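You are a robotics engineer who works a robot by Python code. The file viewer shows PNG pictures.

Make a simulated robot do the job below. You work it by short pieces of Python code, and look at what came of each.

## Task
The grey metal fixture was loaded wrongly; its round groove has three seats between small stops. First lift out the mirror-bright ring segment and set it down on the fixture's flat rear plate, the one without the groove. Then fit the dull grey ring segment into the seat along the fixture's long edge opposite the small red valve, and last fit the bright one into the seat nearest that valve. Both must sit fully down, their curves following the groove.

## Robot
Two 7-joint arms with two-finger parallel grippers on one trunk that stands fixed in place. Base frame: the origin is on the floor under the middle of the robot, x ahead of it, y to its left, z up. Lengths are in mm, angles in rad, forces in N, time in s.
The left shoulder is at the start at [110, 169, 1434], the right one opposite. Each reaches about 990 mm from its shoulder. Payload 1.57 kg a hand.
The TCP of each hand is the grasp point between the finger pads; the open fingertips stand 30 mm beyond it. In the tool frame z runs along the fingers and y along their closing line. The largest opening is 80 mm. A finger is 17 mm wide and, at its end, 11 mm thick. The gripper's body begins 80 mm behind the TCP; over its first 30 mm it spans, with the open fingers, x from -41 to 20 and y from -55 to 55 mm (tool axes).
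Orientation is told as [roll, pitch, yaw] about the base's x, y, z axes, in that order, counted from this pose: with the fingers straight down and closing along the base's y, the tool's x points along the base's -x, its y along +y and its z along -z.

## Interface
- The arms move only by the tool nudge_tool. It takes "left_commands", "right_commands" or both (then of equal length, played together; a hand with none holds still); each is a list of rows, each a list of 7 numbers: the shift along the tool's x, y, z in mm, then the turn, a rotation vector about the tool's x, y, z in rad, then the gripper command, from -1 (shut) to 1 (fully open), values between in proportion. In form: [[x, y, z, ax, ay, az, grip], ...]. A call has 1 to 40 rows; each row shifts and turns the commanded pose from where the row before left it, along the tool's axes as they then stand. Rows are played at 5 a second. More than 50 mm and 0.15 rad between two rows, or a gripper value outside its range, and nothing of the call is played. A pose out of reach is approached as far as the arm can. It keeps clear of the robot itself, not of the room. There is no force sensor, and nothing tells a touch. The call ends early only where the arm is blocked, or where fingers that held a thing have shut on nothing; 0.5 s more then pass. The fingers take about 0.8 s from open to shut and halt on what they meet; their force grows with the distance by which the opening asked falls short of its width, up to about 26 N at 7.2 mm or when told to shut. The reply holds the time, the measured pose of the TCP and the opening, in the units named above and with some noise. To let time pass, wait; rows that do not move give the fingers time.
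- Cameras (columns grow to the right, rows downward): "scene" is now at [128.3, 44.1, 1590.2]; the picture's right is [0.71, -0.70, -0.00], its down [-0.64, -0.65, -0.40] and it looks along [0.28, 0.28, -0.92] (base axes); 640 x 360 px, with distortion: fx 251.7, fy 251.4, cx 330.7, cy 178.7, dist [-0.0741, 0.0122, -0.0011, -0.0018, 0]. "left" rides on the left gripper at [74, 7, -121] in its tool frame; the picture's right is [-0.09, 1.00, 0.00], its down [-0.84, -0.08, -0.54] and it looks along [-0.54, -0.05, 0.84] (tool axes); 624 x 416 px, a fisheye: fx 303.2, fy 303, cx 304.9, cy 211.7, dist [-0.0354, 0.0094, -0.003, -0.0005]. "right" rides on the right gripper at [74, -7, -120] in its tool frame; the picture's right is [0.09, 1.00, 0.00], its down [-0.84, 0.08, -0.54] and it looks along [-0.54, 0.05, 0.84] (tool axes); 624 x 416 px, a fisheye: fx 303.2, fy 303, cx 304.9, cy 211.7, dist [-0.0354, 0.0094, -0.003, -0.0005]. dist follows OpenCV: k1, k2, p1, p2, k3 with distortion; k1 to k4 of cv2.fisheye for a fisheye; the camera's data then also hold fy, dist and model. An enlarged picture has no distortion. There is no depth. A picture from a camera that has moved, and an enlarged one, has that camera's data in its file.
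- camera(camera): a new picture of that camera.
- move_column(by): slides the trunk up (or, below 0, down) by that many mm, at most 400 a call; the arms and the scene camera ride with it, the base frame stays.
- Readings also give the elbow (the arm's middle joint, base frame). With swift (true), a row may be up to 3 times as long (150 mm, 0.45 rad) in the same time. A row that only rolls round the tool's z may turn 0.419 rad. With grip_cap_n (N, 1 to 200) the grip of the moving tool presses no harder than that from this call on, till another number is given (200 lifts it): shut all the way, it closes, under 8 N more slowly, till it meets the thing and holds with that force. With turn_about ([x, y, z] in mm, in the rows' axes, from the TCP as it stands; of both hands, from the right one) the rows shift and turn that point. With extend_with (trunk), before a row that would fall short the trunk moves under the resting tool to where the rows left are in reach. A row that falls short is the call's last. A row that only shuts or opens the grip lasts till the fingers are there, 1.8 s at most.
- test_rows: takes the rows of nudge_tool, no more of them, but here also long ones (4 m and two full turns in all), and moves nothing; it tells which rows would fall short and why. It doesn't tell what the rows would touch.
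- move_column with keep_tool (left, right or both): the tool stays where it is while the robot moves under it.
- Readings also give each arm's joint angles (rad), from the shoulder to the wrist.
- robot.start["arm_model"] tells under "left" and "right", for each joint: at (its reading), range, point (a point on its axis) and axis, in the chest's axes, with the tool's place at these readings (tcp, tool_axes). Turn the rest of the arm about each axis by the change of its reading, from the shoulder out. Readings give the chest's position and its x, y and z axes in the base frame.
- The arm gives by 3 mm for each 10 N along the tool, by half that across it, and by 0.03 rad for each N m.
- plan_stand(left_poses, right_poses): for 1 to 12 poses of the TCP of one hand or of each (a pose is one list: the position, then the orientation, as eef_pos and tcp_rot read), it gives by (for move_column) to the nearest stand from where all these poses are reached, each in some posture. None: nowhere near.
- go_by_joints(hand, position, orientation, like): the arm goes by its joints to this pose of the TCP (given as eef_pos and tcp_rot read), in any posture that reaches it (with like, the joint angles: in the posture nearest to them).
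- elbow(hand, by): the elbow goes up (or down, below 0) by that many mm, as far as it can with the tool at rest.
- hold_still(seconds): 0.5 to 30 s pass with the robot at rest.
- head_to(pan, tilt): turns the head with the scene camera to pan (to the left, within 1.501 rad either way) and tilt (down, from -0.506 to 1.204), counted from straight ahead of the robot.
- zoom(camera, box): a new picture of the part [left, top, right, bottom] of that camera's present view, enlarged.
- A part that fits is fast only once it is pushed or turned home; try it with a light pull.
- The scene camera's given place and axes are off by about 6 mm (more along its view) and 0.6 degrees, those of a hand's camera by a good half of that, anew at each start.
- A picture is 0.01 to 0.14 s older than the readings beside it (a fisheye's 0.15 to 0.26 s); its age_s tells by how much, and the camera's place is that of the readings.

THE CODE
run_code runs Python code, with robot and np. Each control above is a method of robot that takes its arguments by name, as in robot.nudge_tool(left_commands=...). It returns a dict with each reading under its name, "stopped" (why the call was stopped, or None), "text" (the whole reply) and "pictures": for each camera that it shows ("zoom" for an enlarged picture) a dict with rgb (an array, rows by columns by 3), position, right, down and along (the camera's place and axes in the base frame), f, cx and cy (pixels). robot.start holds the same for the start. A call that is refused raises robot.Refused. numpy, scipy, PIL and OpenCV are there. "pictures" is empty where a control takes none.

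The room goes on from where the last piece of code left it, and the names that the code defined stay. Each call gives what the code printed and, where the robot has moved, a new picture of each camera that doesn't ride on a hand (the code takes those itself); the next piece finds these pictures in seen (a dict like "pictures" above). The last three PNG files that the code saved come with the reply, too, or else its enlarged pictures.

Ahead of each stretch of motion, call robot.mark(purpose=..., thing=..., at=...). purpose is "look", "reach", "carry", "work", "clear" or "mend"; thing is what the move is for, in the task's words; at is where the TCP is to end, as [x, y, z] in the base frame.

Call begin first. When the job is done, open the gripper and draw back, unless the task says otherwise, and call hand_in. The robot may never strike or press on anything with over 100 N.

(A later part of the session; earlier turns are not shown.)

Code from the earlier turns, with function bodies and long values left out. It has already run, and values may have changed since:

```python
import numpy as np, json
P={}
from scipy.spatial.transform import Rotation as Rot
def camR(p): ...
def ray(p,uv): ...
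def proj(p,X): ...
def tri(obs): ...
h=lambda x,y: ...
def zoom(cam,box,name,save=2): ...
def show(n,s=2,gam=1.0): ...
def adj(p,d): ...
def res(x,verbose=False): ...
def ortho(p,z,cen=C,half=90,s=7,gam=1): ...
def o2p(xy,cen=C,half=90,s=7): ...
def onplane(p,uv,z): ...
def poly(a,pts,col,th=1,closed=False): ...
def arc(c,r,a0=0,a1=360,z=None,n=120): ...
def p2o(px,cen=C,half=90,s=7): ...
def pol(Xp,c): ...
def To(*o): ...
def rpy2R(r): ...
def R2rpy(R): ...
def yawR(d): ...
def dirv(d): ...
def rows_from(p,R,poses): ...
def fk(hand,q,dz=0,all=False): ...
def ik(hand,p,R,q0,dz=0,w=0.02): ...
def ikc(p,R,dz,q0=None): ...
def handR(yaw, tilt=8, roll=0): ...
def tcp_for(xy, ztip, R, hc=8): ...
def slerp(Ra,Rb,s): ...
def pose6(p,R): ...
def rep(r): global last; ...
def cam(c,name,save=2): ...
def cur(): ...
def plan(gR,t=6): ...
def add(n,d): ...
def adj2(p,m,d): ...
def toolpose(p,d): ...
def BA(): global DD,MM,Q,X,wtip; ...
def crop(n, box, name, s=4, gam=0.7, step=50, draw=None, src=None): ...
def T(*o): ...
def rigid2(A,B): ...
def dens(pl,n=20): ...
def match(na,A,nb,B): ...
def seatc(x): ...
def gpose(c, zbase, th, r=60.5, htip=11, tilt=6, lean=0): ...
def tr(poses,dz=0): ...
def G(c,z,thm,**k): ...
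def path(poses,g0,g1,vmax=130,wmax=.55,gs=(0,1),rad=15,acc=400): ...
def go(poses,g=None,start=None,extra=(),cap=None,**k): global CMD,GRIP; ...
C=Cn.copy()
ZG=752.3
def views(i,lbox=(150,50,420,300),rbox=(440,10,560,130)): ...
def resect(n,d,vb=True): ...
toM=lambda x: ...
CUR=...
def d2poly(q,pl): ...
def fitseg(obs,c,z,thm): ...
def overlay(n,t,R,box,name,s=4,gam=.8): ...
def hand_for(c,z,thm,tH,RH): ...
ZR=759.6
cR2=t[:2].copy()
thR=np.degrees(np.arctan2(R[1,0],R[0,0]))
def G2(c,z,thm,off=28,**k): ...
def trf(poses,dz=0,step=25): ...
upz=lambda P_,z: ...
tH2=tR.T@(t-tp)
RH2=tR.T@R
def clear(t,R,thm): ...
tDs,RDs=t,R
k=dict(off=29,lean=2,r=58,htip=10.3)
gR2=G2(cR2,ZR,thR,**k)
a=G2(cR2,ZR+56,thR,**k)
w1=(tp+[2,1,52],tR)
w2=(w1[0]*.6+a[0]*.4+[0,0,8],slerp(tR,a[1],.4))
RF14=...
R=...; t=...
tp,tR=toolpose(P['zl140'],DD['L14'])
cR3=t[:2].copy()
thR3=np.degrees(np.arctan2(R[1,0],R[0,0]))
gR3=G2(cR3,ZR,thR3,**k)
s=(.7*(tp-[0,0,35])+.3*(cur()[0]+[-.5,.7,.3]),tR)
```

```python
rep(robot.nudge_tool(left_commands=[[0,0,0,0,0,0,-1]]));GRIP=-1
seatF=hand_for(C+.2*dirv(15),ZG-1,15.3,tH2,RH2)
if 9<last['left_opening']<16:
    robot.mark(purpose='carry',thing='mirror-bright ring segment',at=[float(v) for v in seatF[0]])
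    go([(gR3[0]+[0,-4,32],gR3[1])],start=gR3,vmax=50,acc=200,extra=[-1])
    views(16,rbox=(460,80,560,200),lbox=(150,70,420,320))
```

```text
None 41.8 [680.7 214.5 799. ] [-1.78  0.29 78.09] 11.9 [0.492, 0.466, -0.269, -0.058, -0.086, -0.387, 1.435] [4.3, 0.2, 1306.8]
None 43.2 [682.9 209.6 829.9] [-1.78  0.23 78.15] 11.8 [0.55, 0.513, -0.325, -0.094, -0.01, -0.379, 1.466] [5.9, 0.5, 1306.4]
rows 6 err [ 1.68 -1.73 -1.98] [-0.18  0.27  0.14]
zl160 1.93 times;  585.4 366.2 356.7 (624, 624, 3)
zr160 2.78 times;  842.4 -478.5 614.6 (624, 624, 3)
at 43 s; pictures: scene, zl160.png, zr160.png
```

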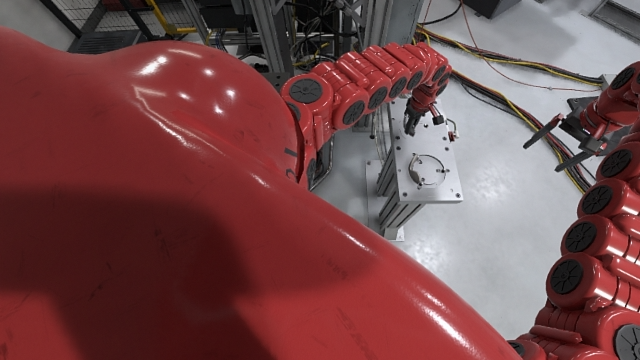

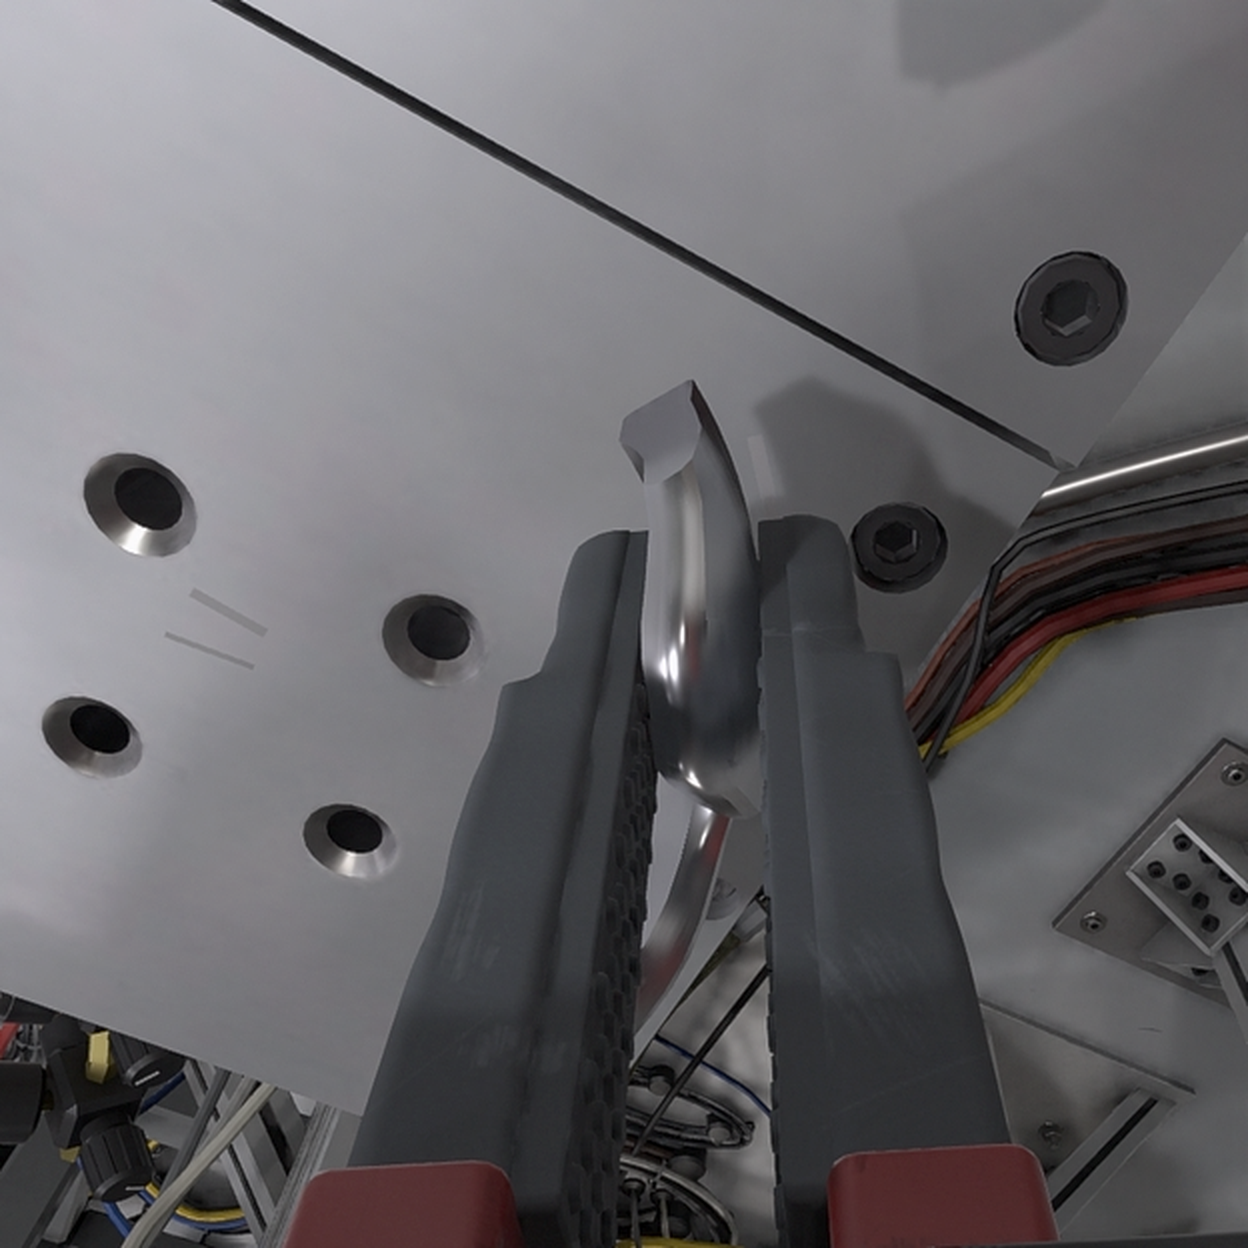

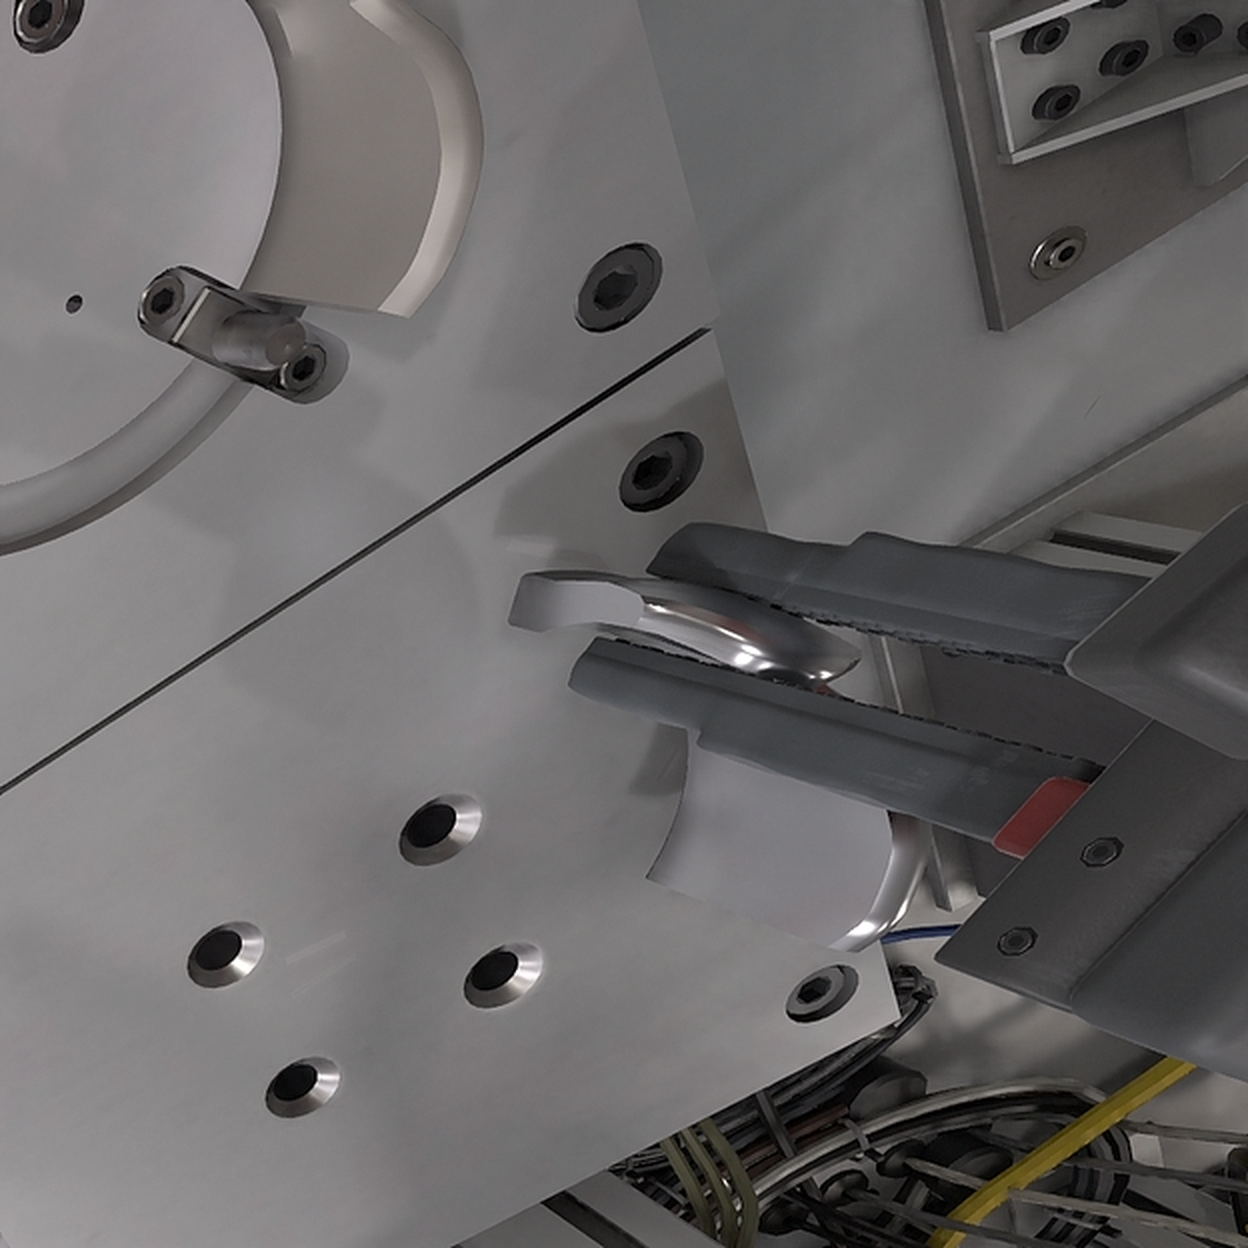

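```python
resect('zl160',dict(C=(1070,307),E=(897,544),h2=(140,505),h4=(92,737),h1=(433,640),h3=(351,842)))
tp,tR=toolpose(P['zl160'],DD['L16']);print(tp,seatF[0],np.degrees(R2rpy(seatF[1])))
a=upz(seatF,46)
wp=[((tp+a[0])/2+[10,0,12],slerp(tR,a[1],.55)),a,upz(seatF,25)]
kw=dict(vmax=60,wmax=.66,rad=16,acc=150)
dullpts=np.vstack([dens(CUR[c],4) for c in CUR]+[dens(CUR['ic']*[1.11,1.11,1],4)])
dW=dullpts@RDs.T+tDs;o=[]
for p_,R_,g_ in path([(tp,tR)]+wp,-1,-1,**kw):
    w=(dullpts@RH2.T+tH2)@R_.T+p_;o.append((np.linalg.norm(w[:,None]-dW[None],axis=2).min(),w[:,2].min()))
o=np.array(o);print(o.T.round())
if o[:,0].min()>13 and go(wp,start=(tp,tR),extra=[-1],**kw):
    views(17,rbox=(385,10,515,140),lbox=(150,70,420,320))
    zoom('scene',[400,140,462,200],'zs170');P['zs170']['st']='S17'
```

```text
zl160 resect [ 1.89  0.92 -2.01] [ 0.01 -0.06  0.02] max px 0.975
[682.41 210.97 829.2 ] [668.78 111.68 792.16] [ -2.55  -0.25 -47.45]
[[ 67.  63.  58.  53.  49.  46.  43.  40.  38.  36.  33.  30.  26.  23.  21.  19.  18.  18.  19.  23.  22.]
 [788. 789. 791. 793. 795. 797. 798. 800. 802. 803. 804. 803. 802. 802. 801. 800. 799. 795. 788. 780. 777.]]
None 47.9 [669.  111.5 820.1] [ -2.41  -0.34 -47.73] 11.8 [0.424, 0.457, -0.335, -0.023, -0.089, -0.445, -0.572] [5.8, 0.1, 1306.5]
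rows 22 err [ 0.22 -0.18  2.94] [ 0.03 -0.17 -0.28]
zl170 1.93 times;  585.4 366.2 356.7 (624, 624, 3)
zr170 2.51 times;  760.7 -210.9 807.4 (624, 624, 3)
zs170 5.82 times;  1464.9 -274.8 230.5 (358, 640, 3)
at 48 s; pictures: scene, zl170.png, zr170.png, zs170.png
```

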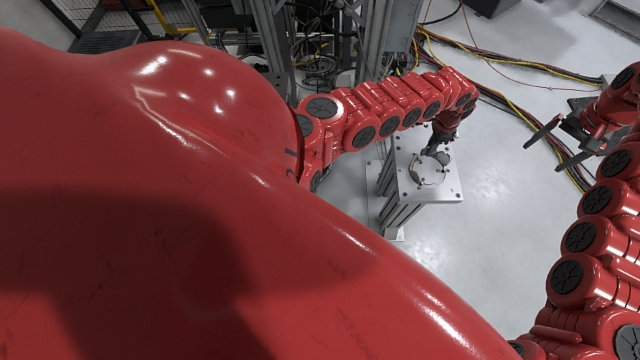

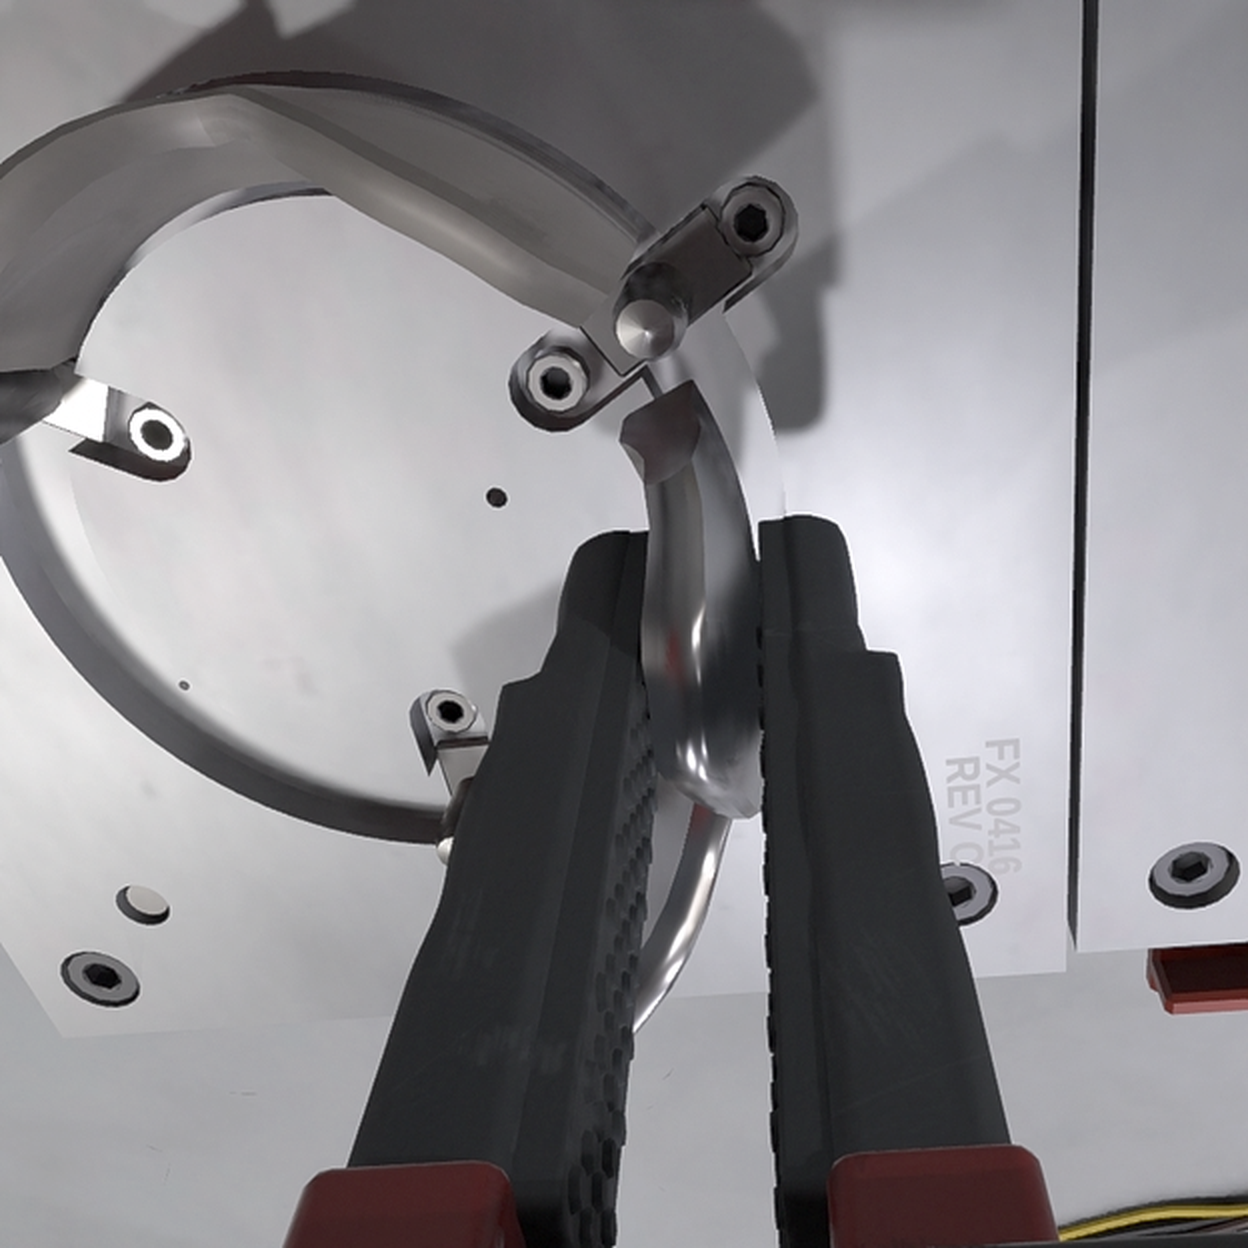

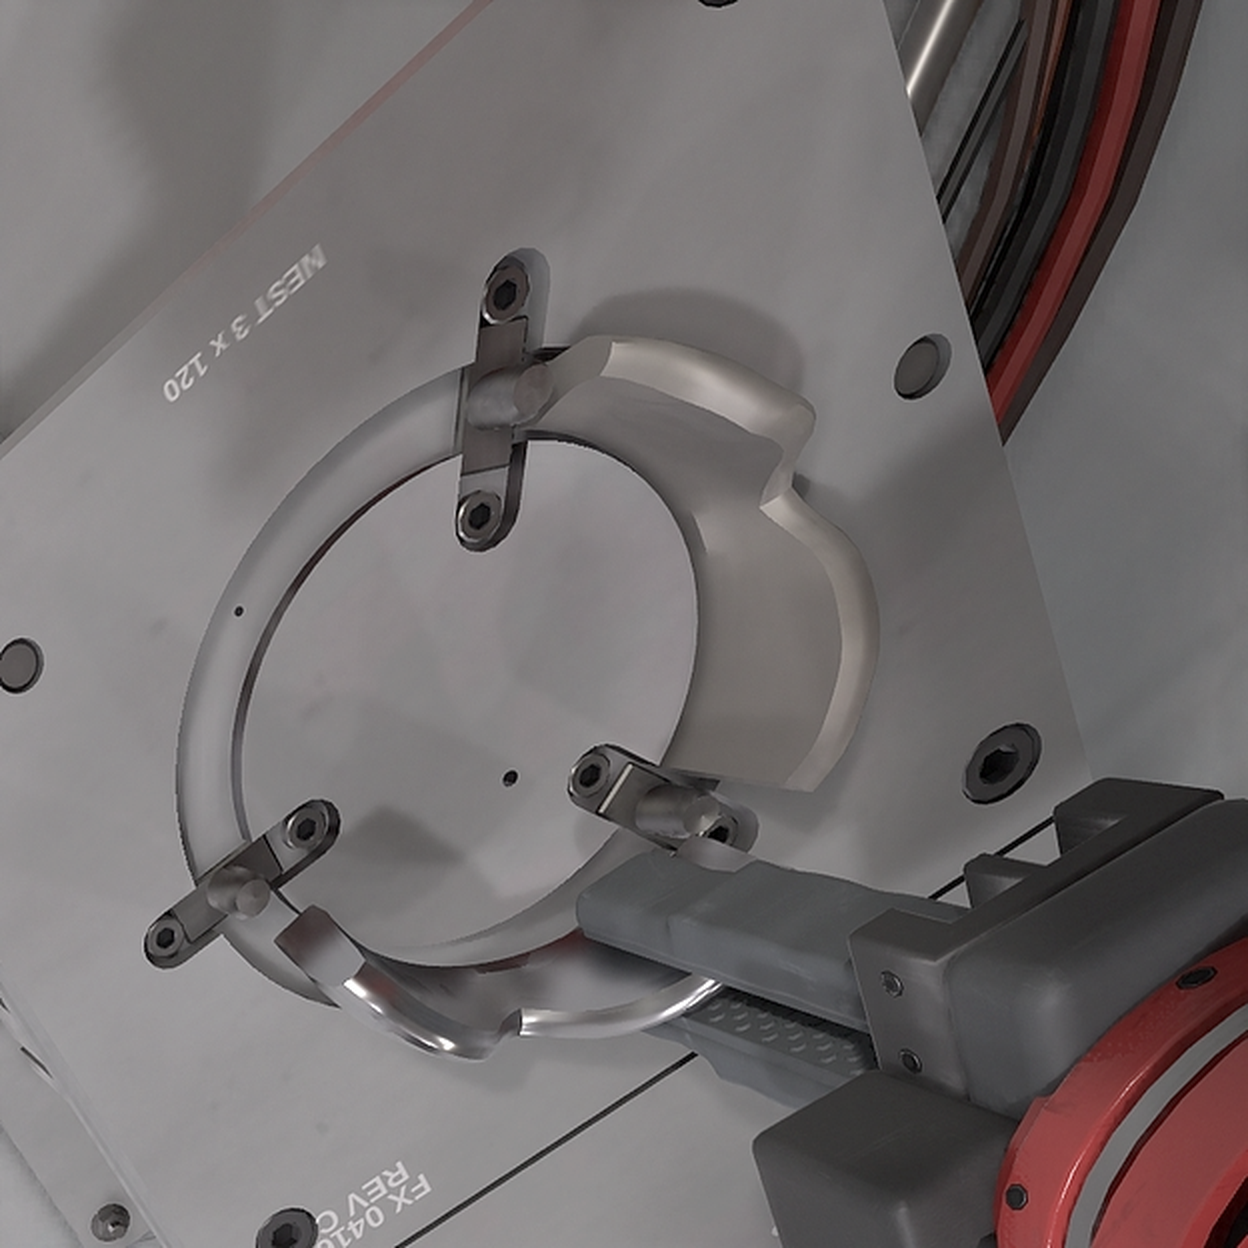

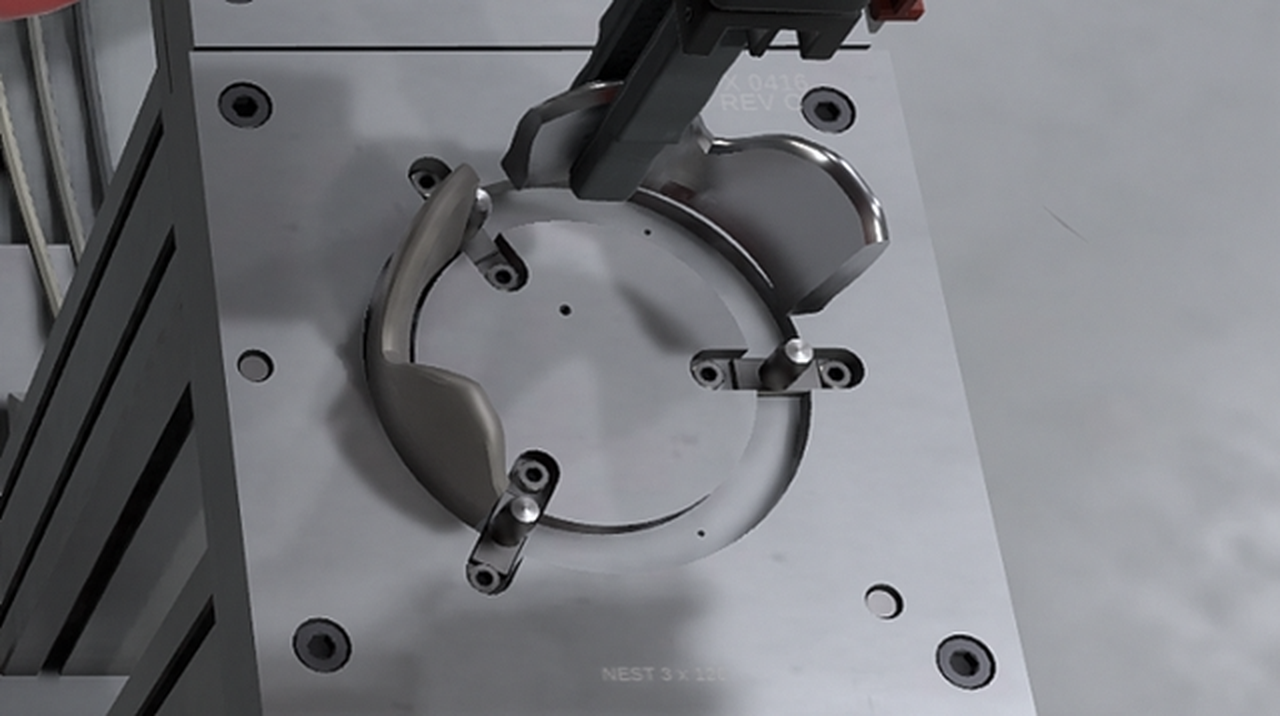

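```python
resect('zl170',dict(s3o=(752,222),pin3=(646,330),s3i=(557,383),s2i=(157,434),cen=(497,497),s1i=(450,711),g1=(184,685.5),B=(100,979),G=(1192,874)))
RF17=dict(s2o=(505,294),pin2=(534,391),s2i=(479,516),g1=(239,611),s1i=(306,829),s1o=(165,940),cen=(510,778),s3i=(591,775),C=(1000,763))
resect('zr170',RF17)
SF17=dict(A=(322,646),B=(966,662),C=(244,106),D=(828,110),g1=(701,533.5),g2=(647,232),cen=(565,310),s2i=(534,473),s2o=(485,578),pin2=(523,509),pin1=(799,351),s1i=(709,373),s1o=(838,373),s3i=(503,275),s3o=(428,181))
resect('zs170',SF17)
t,R=fitseg([('zl170','nbo',692,380),('zl170','nbi',626,416),('zl170','nti',645,485),('zl170','ic',678,870),('zr170','fbi',314,905),('zr170','fti',362,961),('zr170','vi',521,1010),('zr170','ib',440,967),('zr170','ib',540,946),('zs170','nbi',517,189),('zs170','fbi',787,313),('zs170','fti',866,244),('zs170','vi',709,153)],C,ZG-1,15)
tp,tR=toolpose(P['zl170'],DD['L17']);print(tp,np.degrees(R2rpy(tR)))
tH3=tR.T@(t-tp);RH3=tR.T@R;print(tH2,tH3,np.degrees(Rot.from_matrix(RH3@RH2.T).as_rotvec()))
clear(t,R,15)
seatF2=hand_for(C+.2*dirv(15),ZG-1,15.3,tH3,RH3);print(seatF[0],seatF2[0],np.degrees(R2rpy(seatF2[1])))
overlay('zs170',t,R,(470,50,920,360),'c1',5);overlay('zr170',t,R,(230,780,780,1100),'c2')
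```

```text
zl170 resect [-1.6  -0.1   0.13] [0.03 0.08 0.06] max px 0.615
zr170 resect [-0.26 -0.96  0.87] [-0.03  0.07  0.  ] max px 0.895
zs170 resect [ 0.07 -0.11 -0.12] [ 0.04  0.02 -0.05] max px 1.235
res [ 0.  -0.7  0.1 -0.1 -0.1  0.5 -0.7 -0.5  0.4  1.9  0.3 -0.9  0.1 -0.3  1.4  0.2 -0.   0.2  0.5  0.1  0.2 -0.7 -0.1]
rot about radial,tangent,z [0.86 0.43 0.23]
 base -52 r,th [ 55.92 359.86] h 30.57
 base 0 r,th [56.25  1.27] h 31.09
 base 52 r,th [57.55  1.84] h 31.94
[667.8  111.18 820.28] [ -2.46  -0.26 -47.64]
[ -1.85 -56.73  43.43] [ -0.77 -56.7   39.95] [ 0.07  0.97 -0.16]
ib [52.4 51.9 52.  51.8 51.6 51.4 51.2 51.2 51.3 52.  52.4 52.4] ends [ 54.1 -53.3]
ob [62.4 62.  61.6 61.7 61.4 61.1 60.9 60.5 60.3 60.5] ends [ 53.9 -53.4]
[668.78 111.68 792.16] [669.01 111.11 788.73] [ -2.48  -1.22 -47.57]
at 48 s; pictures: c1.png, c2.png
```

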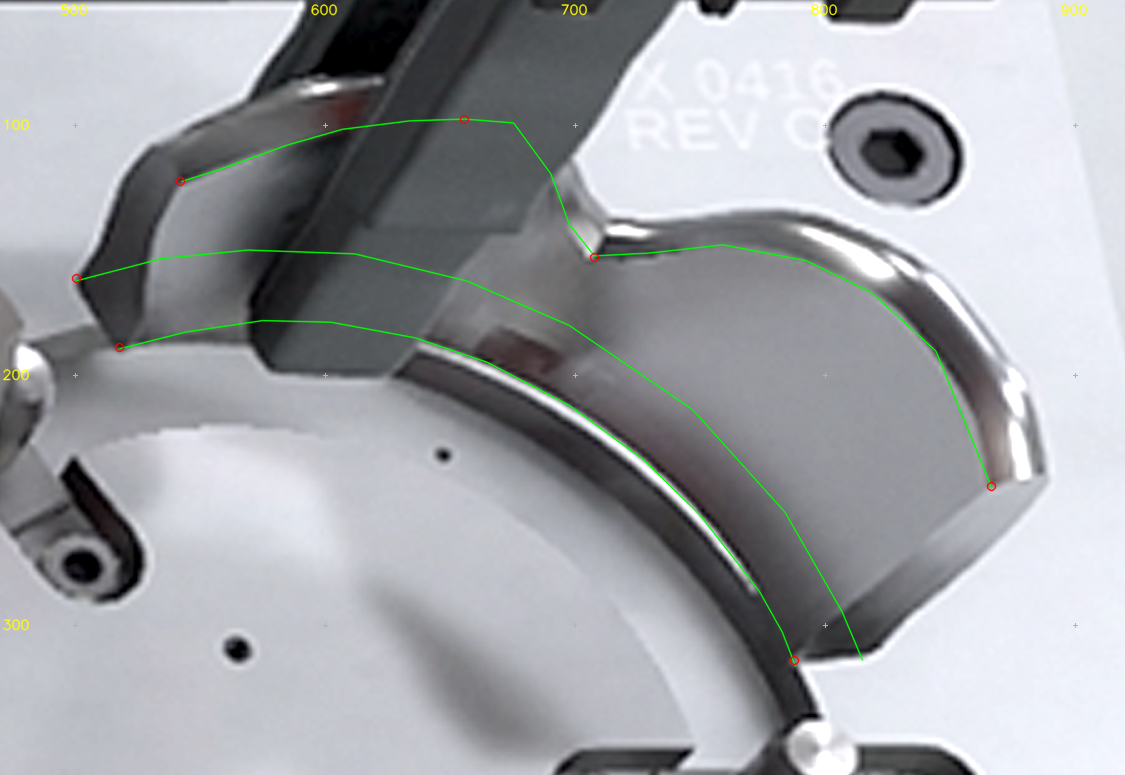

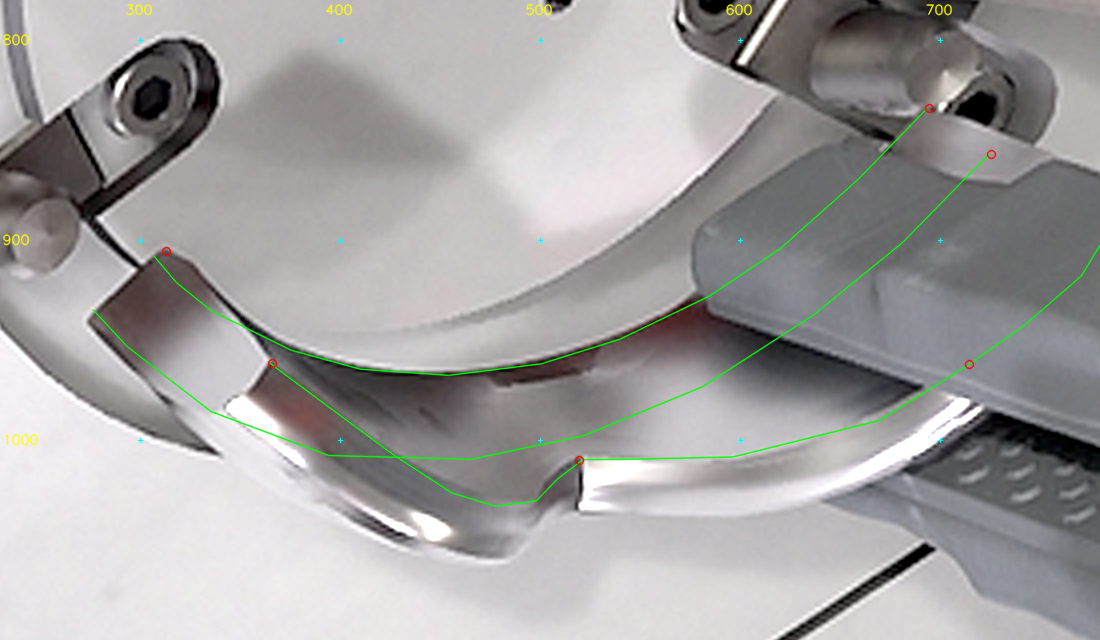

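```python
robot.mark(purpose='carry',thing='mirror-bright ring segment',at=[float(v) for v in seatF2[0]])
if go([upz(seatF2,23),upz(seatF2,-1.3)],start=(tp+[0,0,-.3],tR),vmax=24,rad=4,acc=100,extra=[-1]):
    views(18,rbox=(385,10,515,140),lbox=(150,70,420,320))
    zoom('scene',[400,140,462,200],'zs180');P['zs180']['st']='S18'
```

```text
None 49.9 [669.7 110.5 790.8] [ -2.06  -1.15 -47.56] 11.8 [0.312, 0.424, -0.257, 0.002, -0.108, -0.44, -0.621] [2.6, -1.1, 1307.2]
rows 10 err [ 0.69 -0.61  3.37] [ 0.34 -0.26  0.02]
zl180 1.93 times;  585.4 366.2 356.7 (624, 624, 3)
zr180 2.51 times;  760.7 -210.9 807.4 (624, 624, 3)
zs180 5.82 times;  1464.9 -274.8 230.5 (358, 640, 3)
at 50 s; pictures: scene, zl180.png, zr180.png, zs180.png
```

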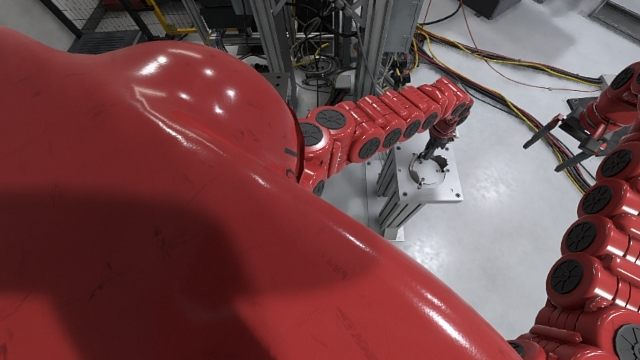

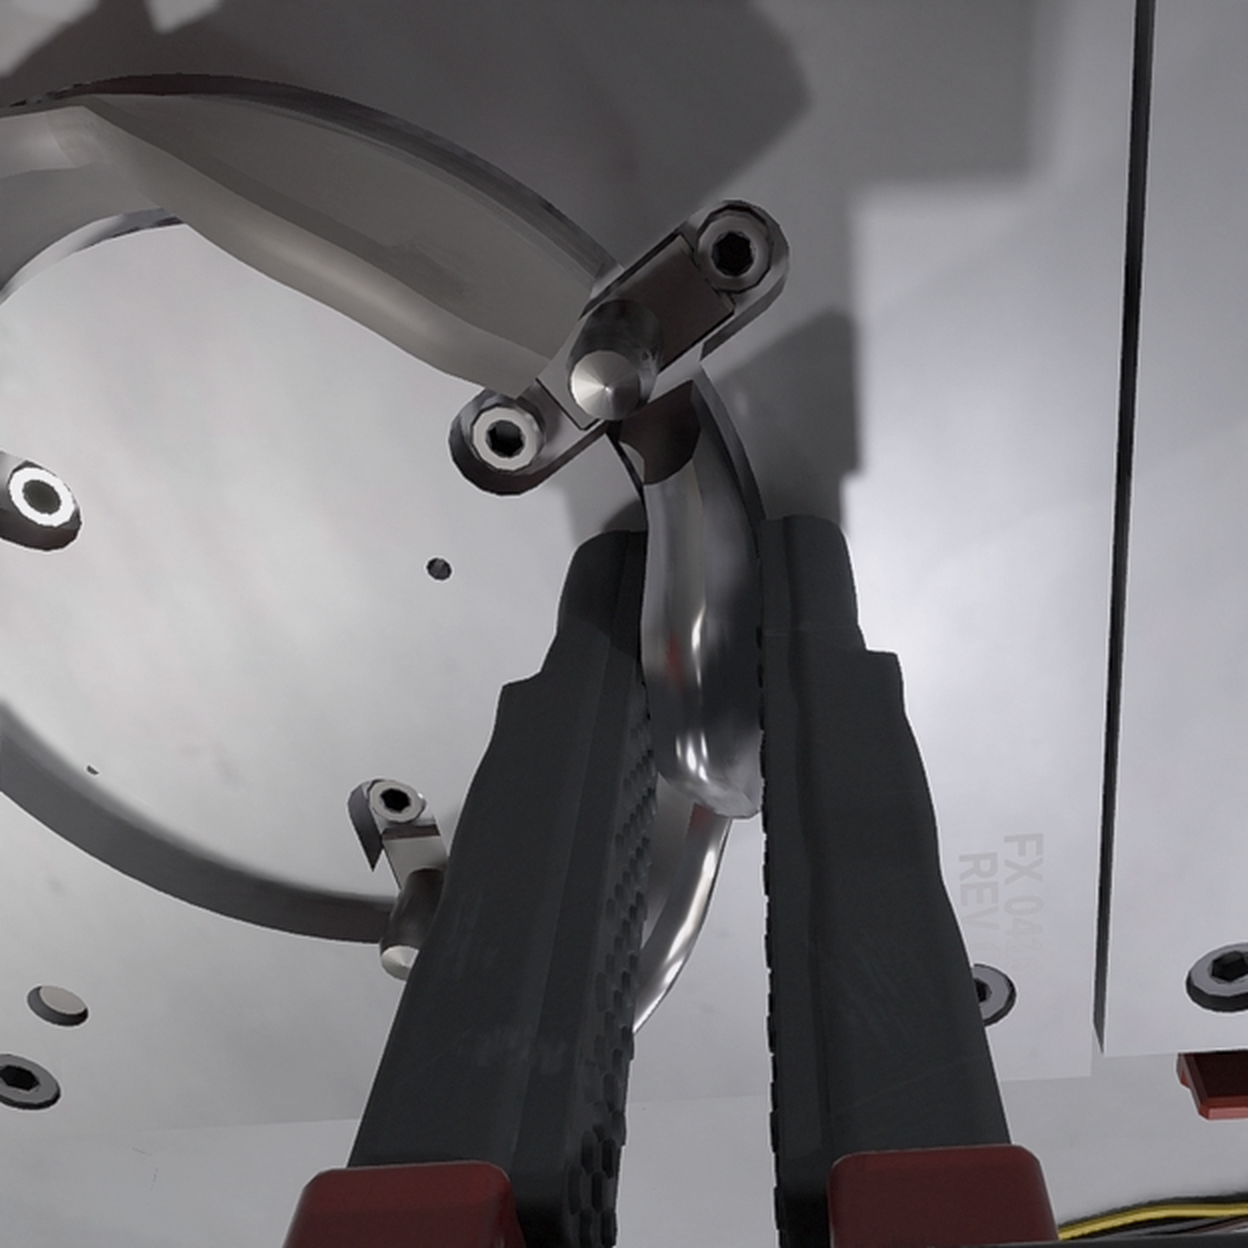

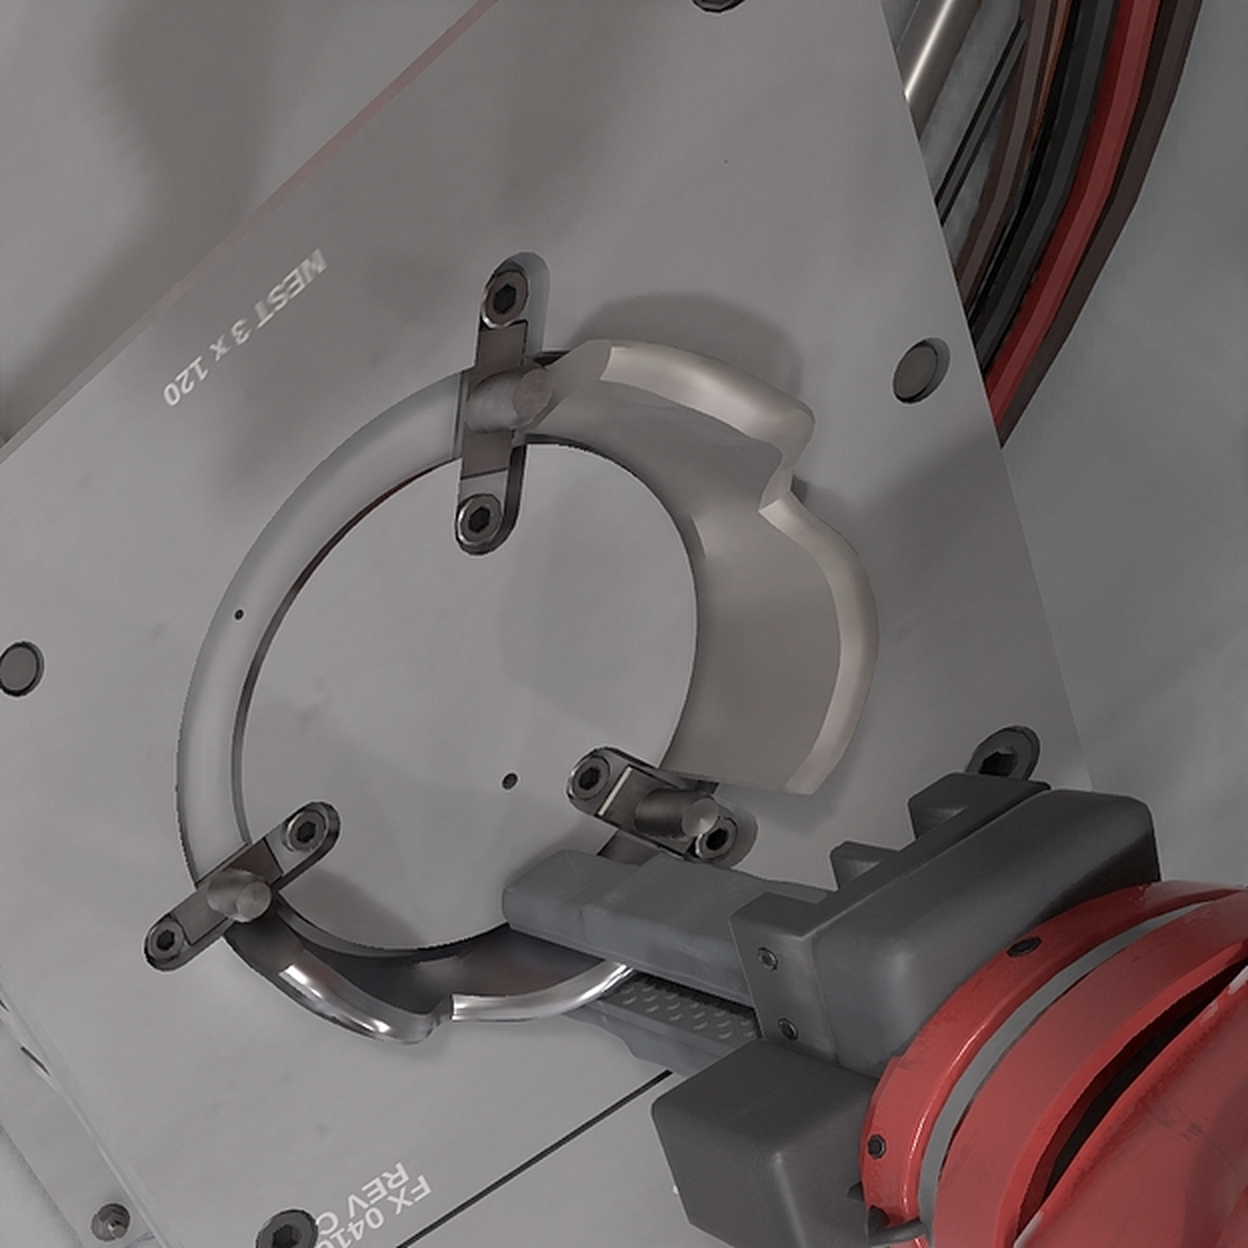

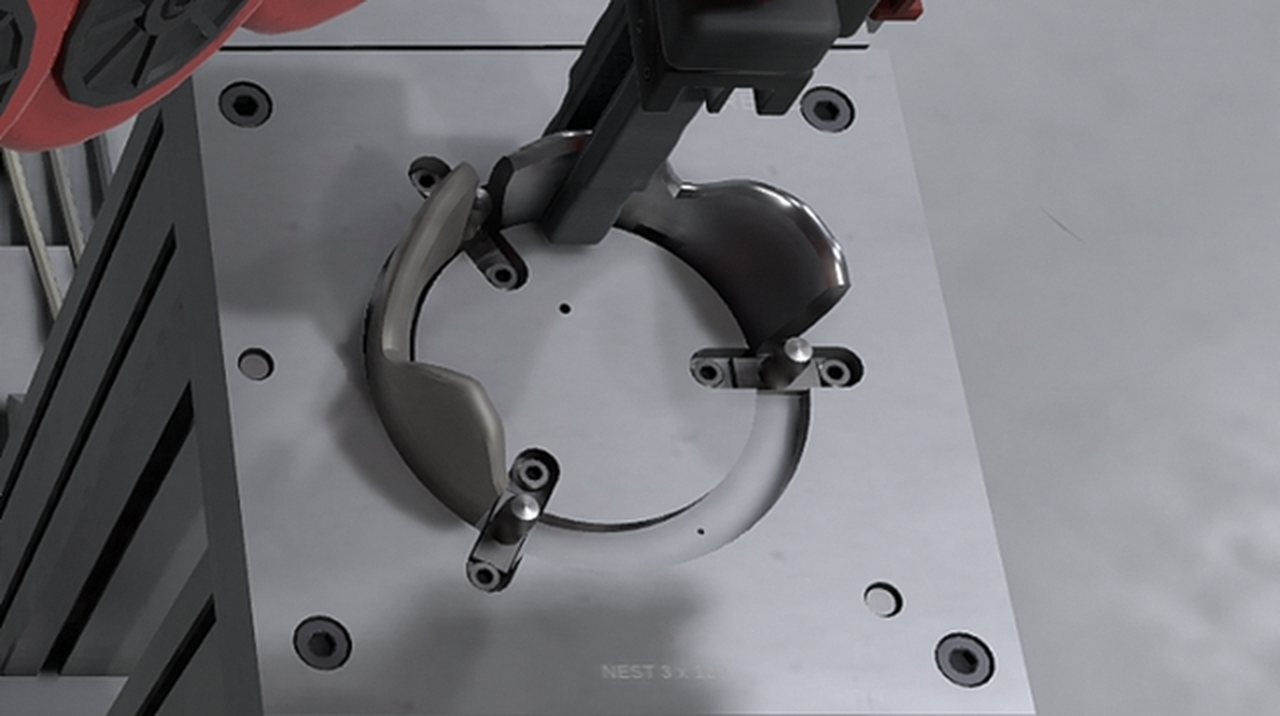

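```python
resect('zl180',dict(s3o=(733,252),pin3=(606,387),s3i=(504,438),s2i=(42,496),cen=(439,569),s1i=(397,801)))
resect('zr180',dict(s2o=(504,298),pin2=(532,395),s2i=(479,520),g1=(239,614.5),s1i=(306,831),s1o=(165,942),cen=(509,781),s3i=(590,778),s3o=(714,839)))
resect('zs180',{k:(u-.7,v-(1+v/400)) for k,(u,v) in SF17.items() if k!='g2'})
t,R=fitseg([('zl180','nbo',692,380),('zl180','nti',645,485),('zl180','ic',678,870),('zr180','vi',454,995),('zr180','ic',540,991),('zs180','fti',828,287),('zs180','vi',677,197),('zs180','nti',512,168)],C,ZG-1,15)
tp,tR=toolpose(P['zl180'],DD['L18']);print(tp,tp+tR@tH3-np.r_[C,ZG-1]);clear(t,R,15)
hs=[(R@np.r_[57.5*dirv(a),0]+t)[2]-(ZG-1) for a in (-52,0,52)]
if max(hs)<3.2:
    endp=(tp+[0,0,140],tR)
    robot.mark(purpose='clear',thing='mirror-bright ring segment',at=[float(v) for v in endp[0]])
    rep(robot.nudge_tool(left_commands=[[0,0,0,0,0,0,-.2]]));GRIP=-.2
    if go([endp],g=1,gs=(.4,.95),start=(tp,tR),vmax=120,acc=250,extra=[1]):
        views(19,rbox=(385,10,515,140),lbox=(140,10,350,200))
        zoom('scene',[400,140,462,200],'zs190');P['zs190']['st']='S19'
```

```text
zl180 resect [-0.04  0.46 -0.78] [ 0.02  0.03 -0.13] max px 1.22
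zr180 resect [-0.04 -0.54  0.38] [-0.02  0.02  0.1 ] max px 1.075
zs180 resect [ 0.36 -0.2  -0.34] [ 0.03  0.03 -0.04] max px 1.38
res [ 0.1 -0.2 -0.1  0.  -0.7 -0.8  0.8 -1.1 -0.4 -1.2 -0.2 -1.1  0.8 -0.3]
rot about radial,tangent,z [-0.34 -0.35  0.05]
 base -52 r,th [ 58.15 360.39] h 2.93
 base 0 r,th [58.17 -0.24] h 2.8
 base 52 r,th [57.68 -0.66] h 2.4
[669.72 110.47 790.28] [ 0.94 -0.34  1.26]
ib [52.6 52.4 52.9 53.1 53.2 53.3 53.3 53.4 53.6 54.3 54.6 54.6] ends [ 51.4 -52.7]
ob [62.6 62.5 62.5 63.  63.1 63.1 63.1 62.8 62.6 62.7] ends [ 51.6 -52.8]
None 50.9 [669.  110.2 790.1] [ -2.23  -0.86 -47.44] 30.4 [0.29, 0.421, -0.243, 0.007, -0.103, -0.445, -0.627] [2.4, -1.3, 1307.9]
None 53.1 [669.3 111.9 926.3] [ -2.23  -1.38 -47.61] 79.5 [0.686, 0.504, -0.513, 0.016, -0.005, -0.532, -0.49] [5.3, -0.2, 1306.2]
rows 10 err [-0.42  1.43 -3.98] [-0.25 -0.17  0.02]
zl190 2.17 times;  659.4 504.5 633.6 (624, 624, 3)
zr190 2.51 times;  760.7 -210.9 807.4 (624, 624, 3)
zs190 5.82 times;  1464.9 -274.8 230.5 (358, 640, 3)
at 53 s; pictures: scene, zl190.png, zr190.png, zs190.png
```

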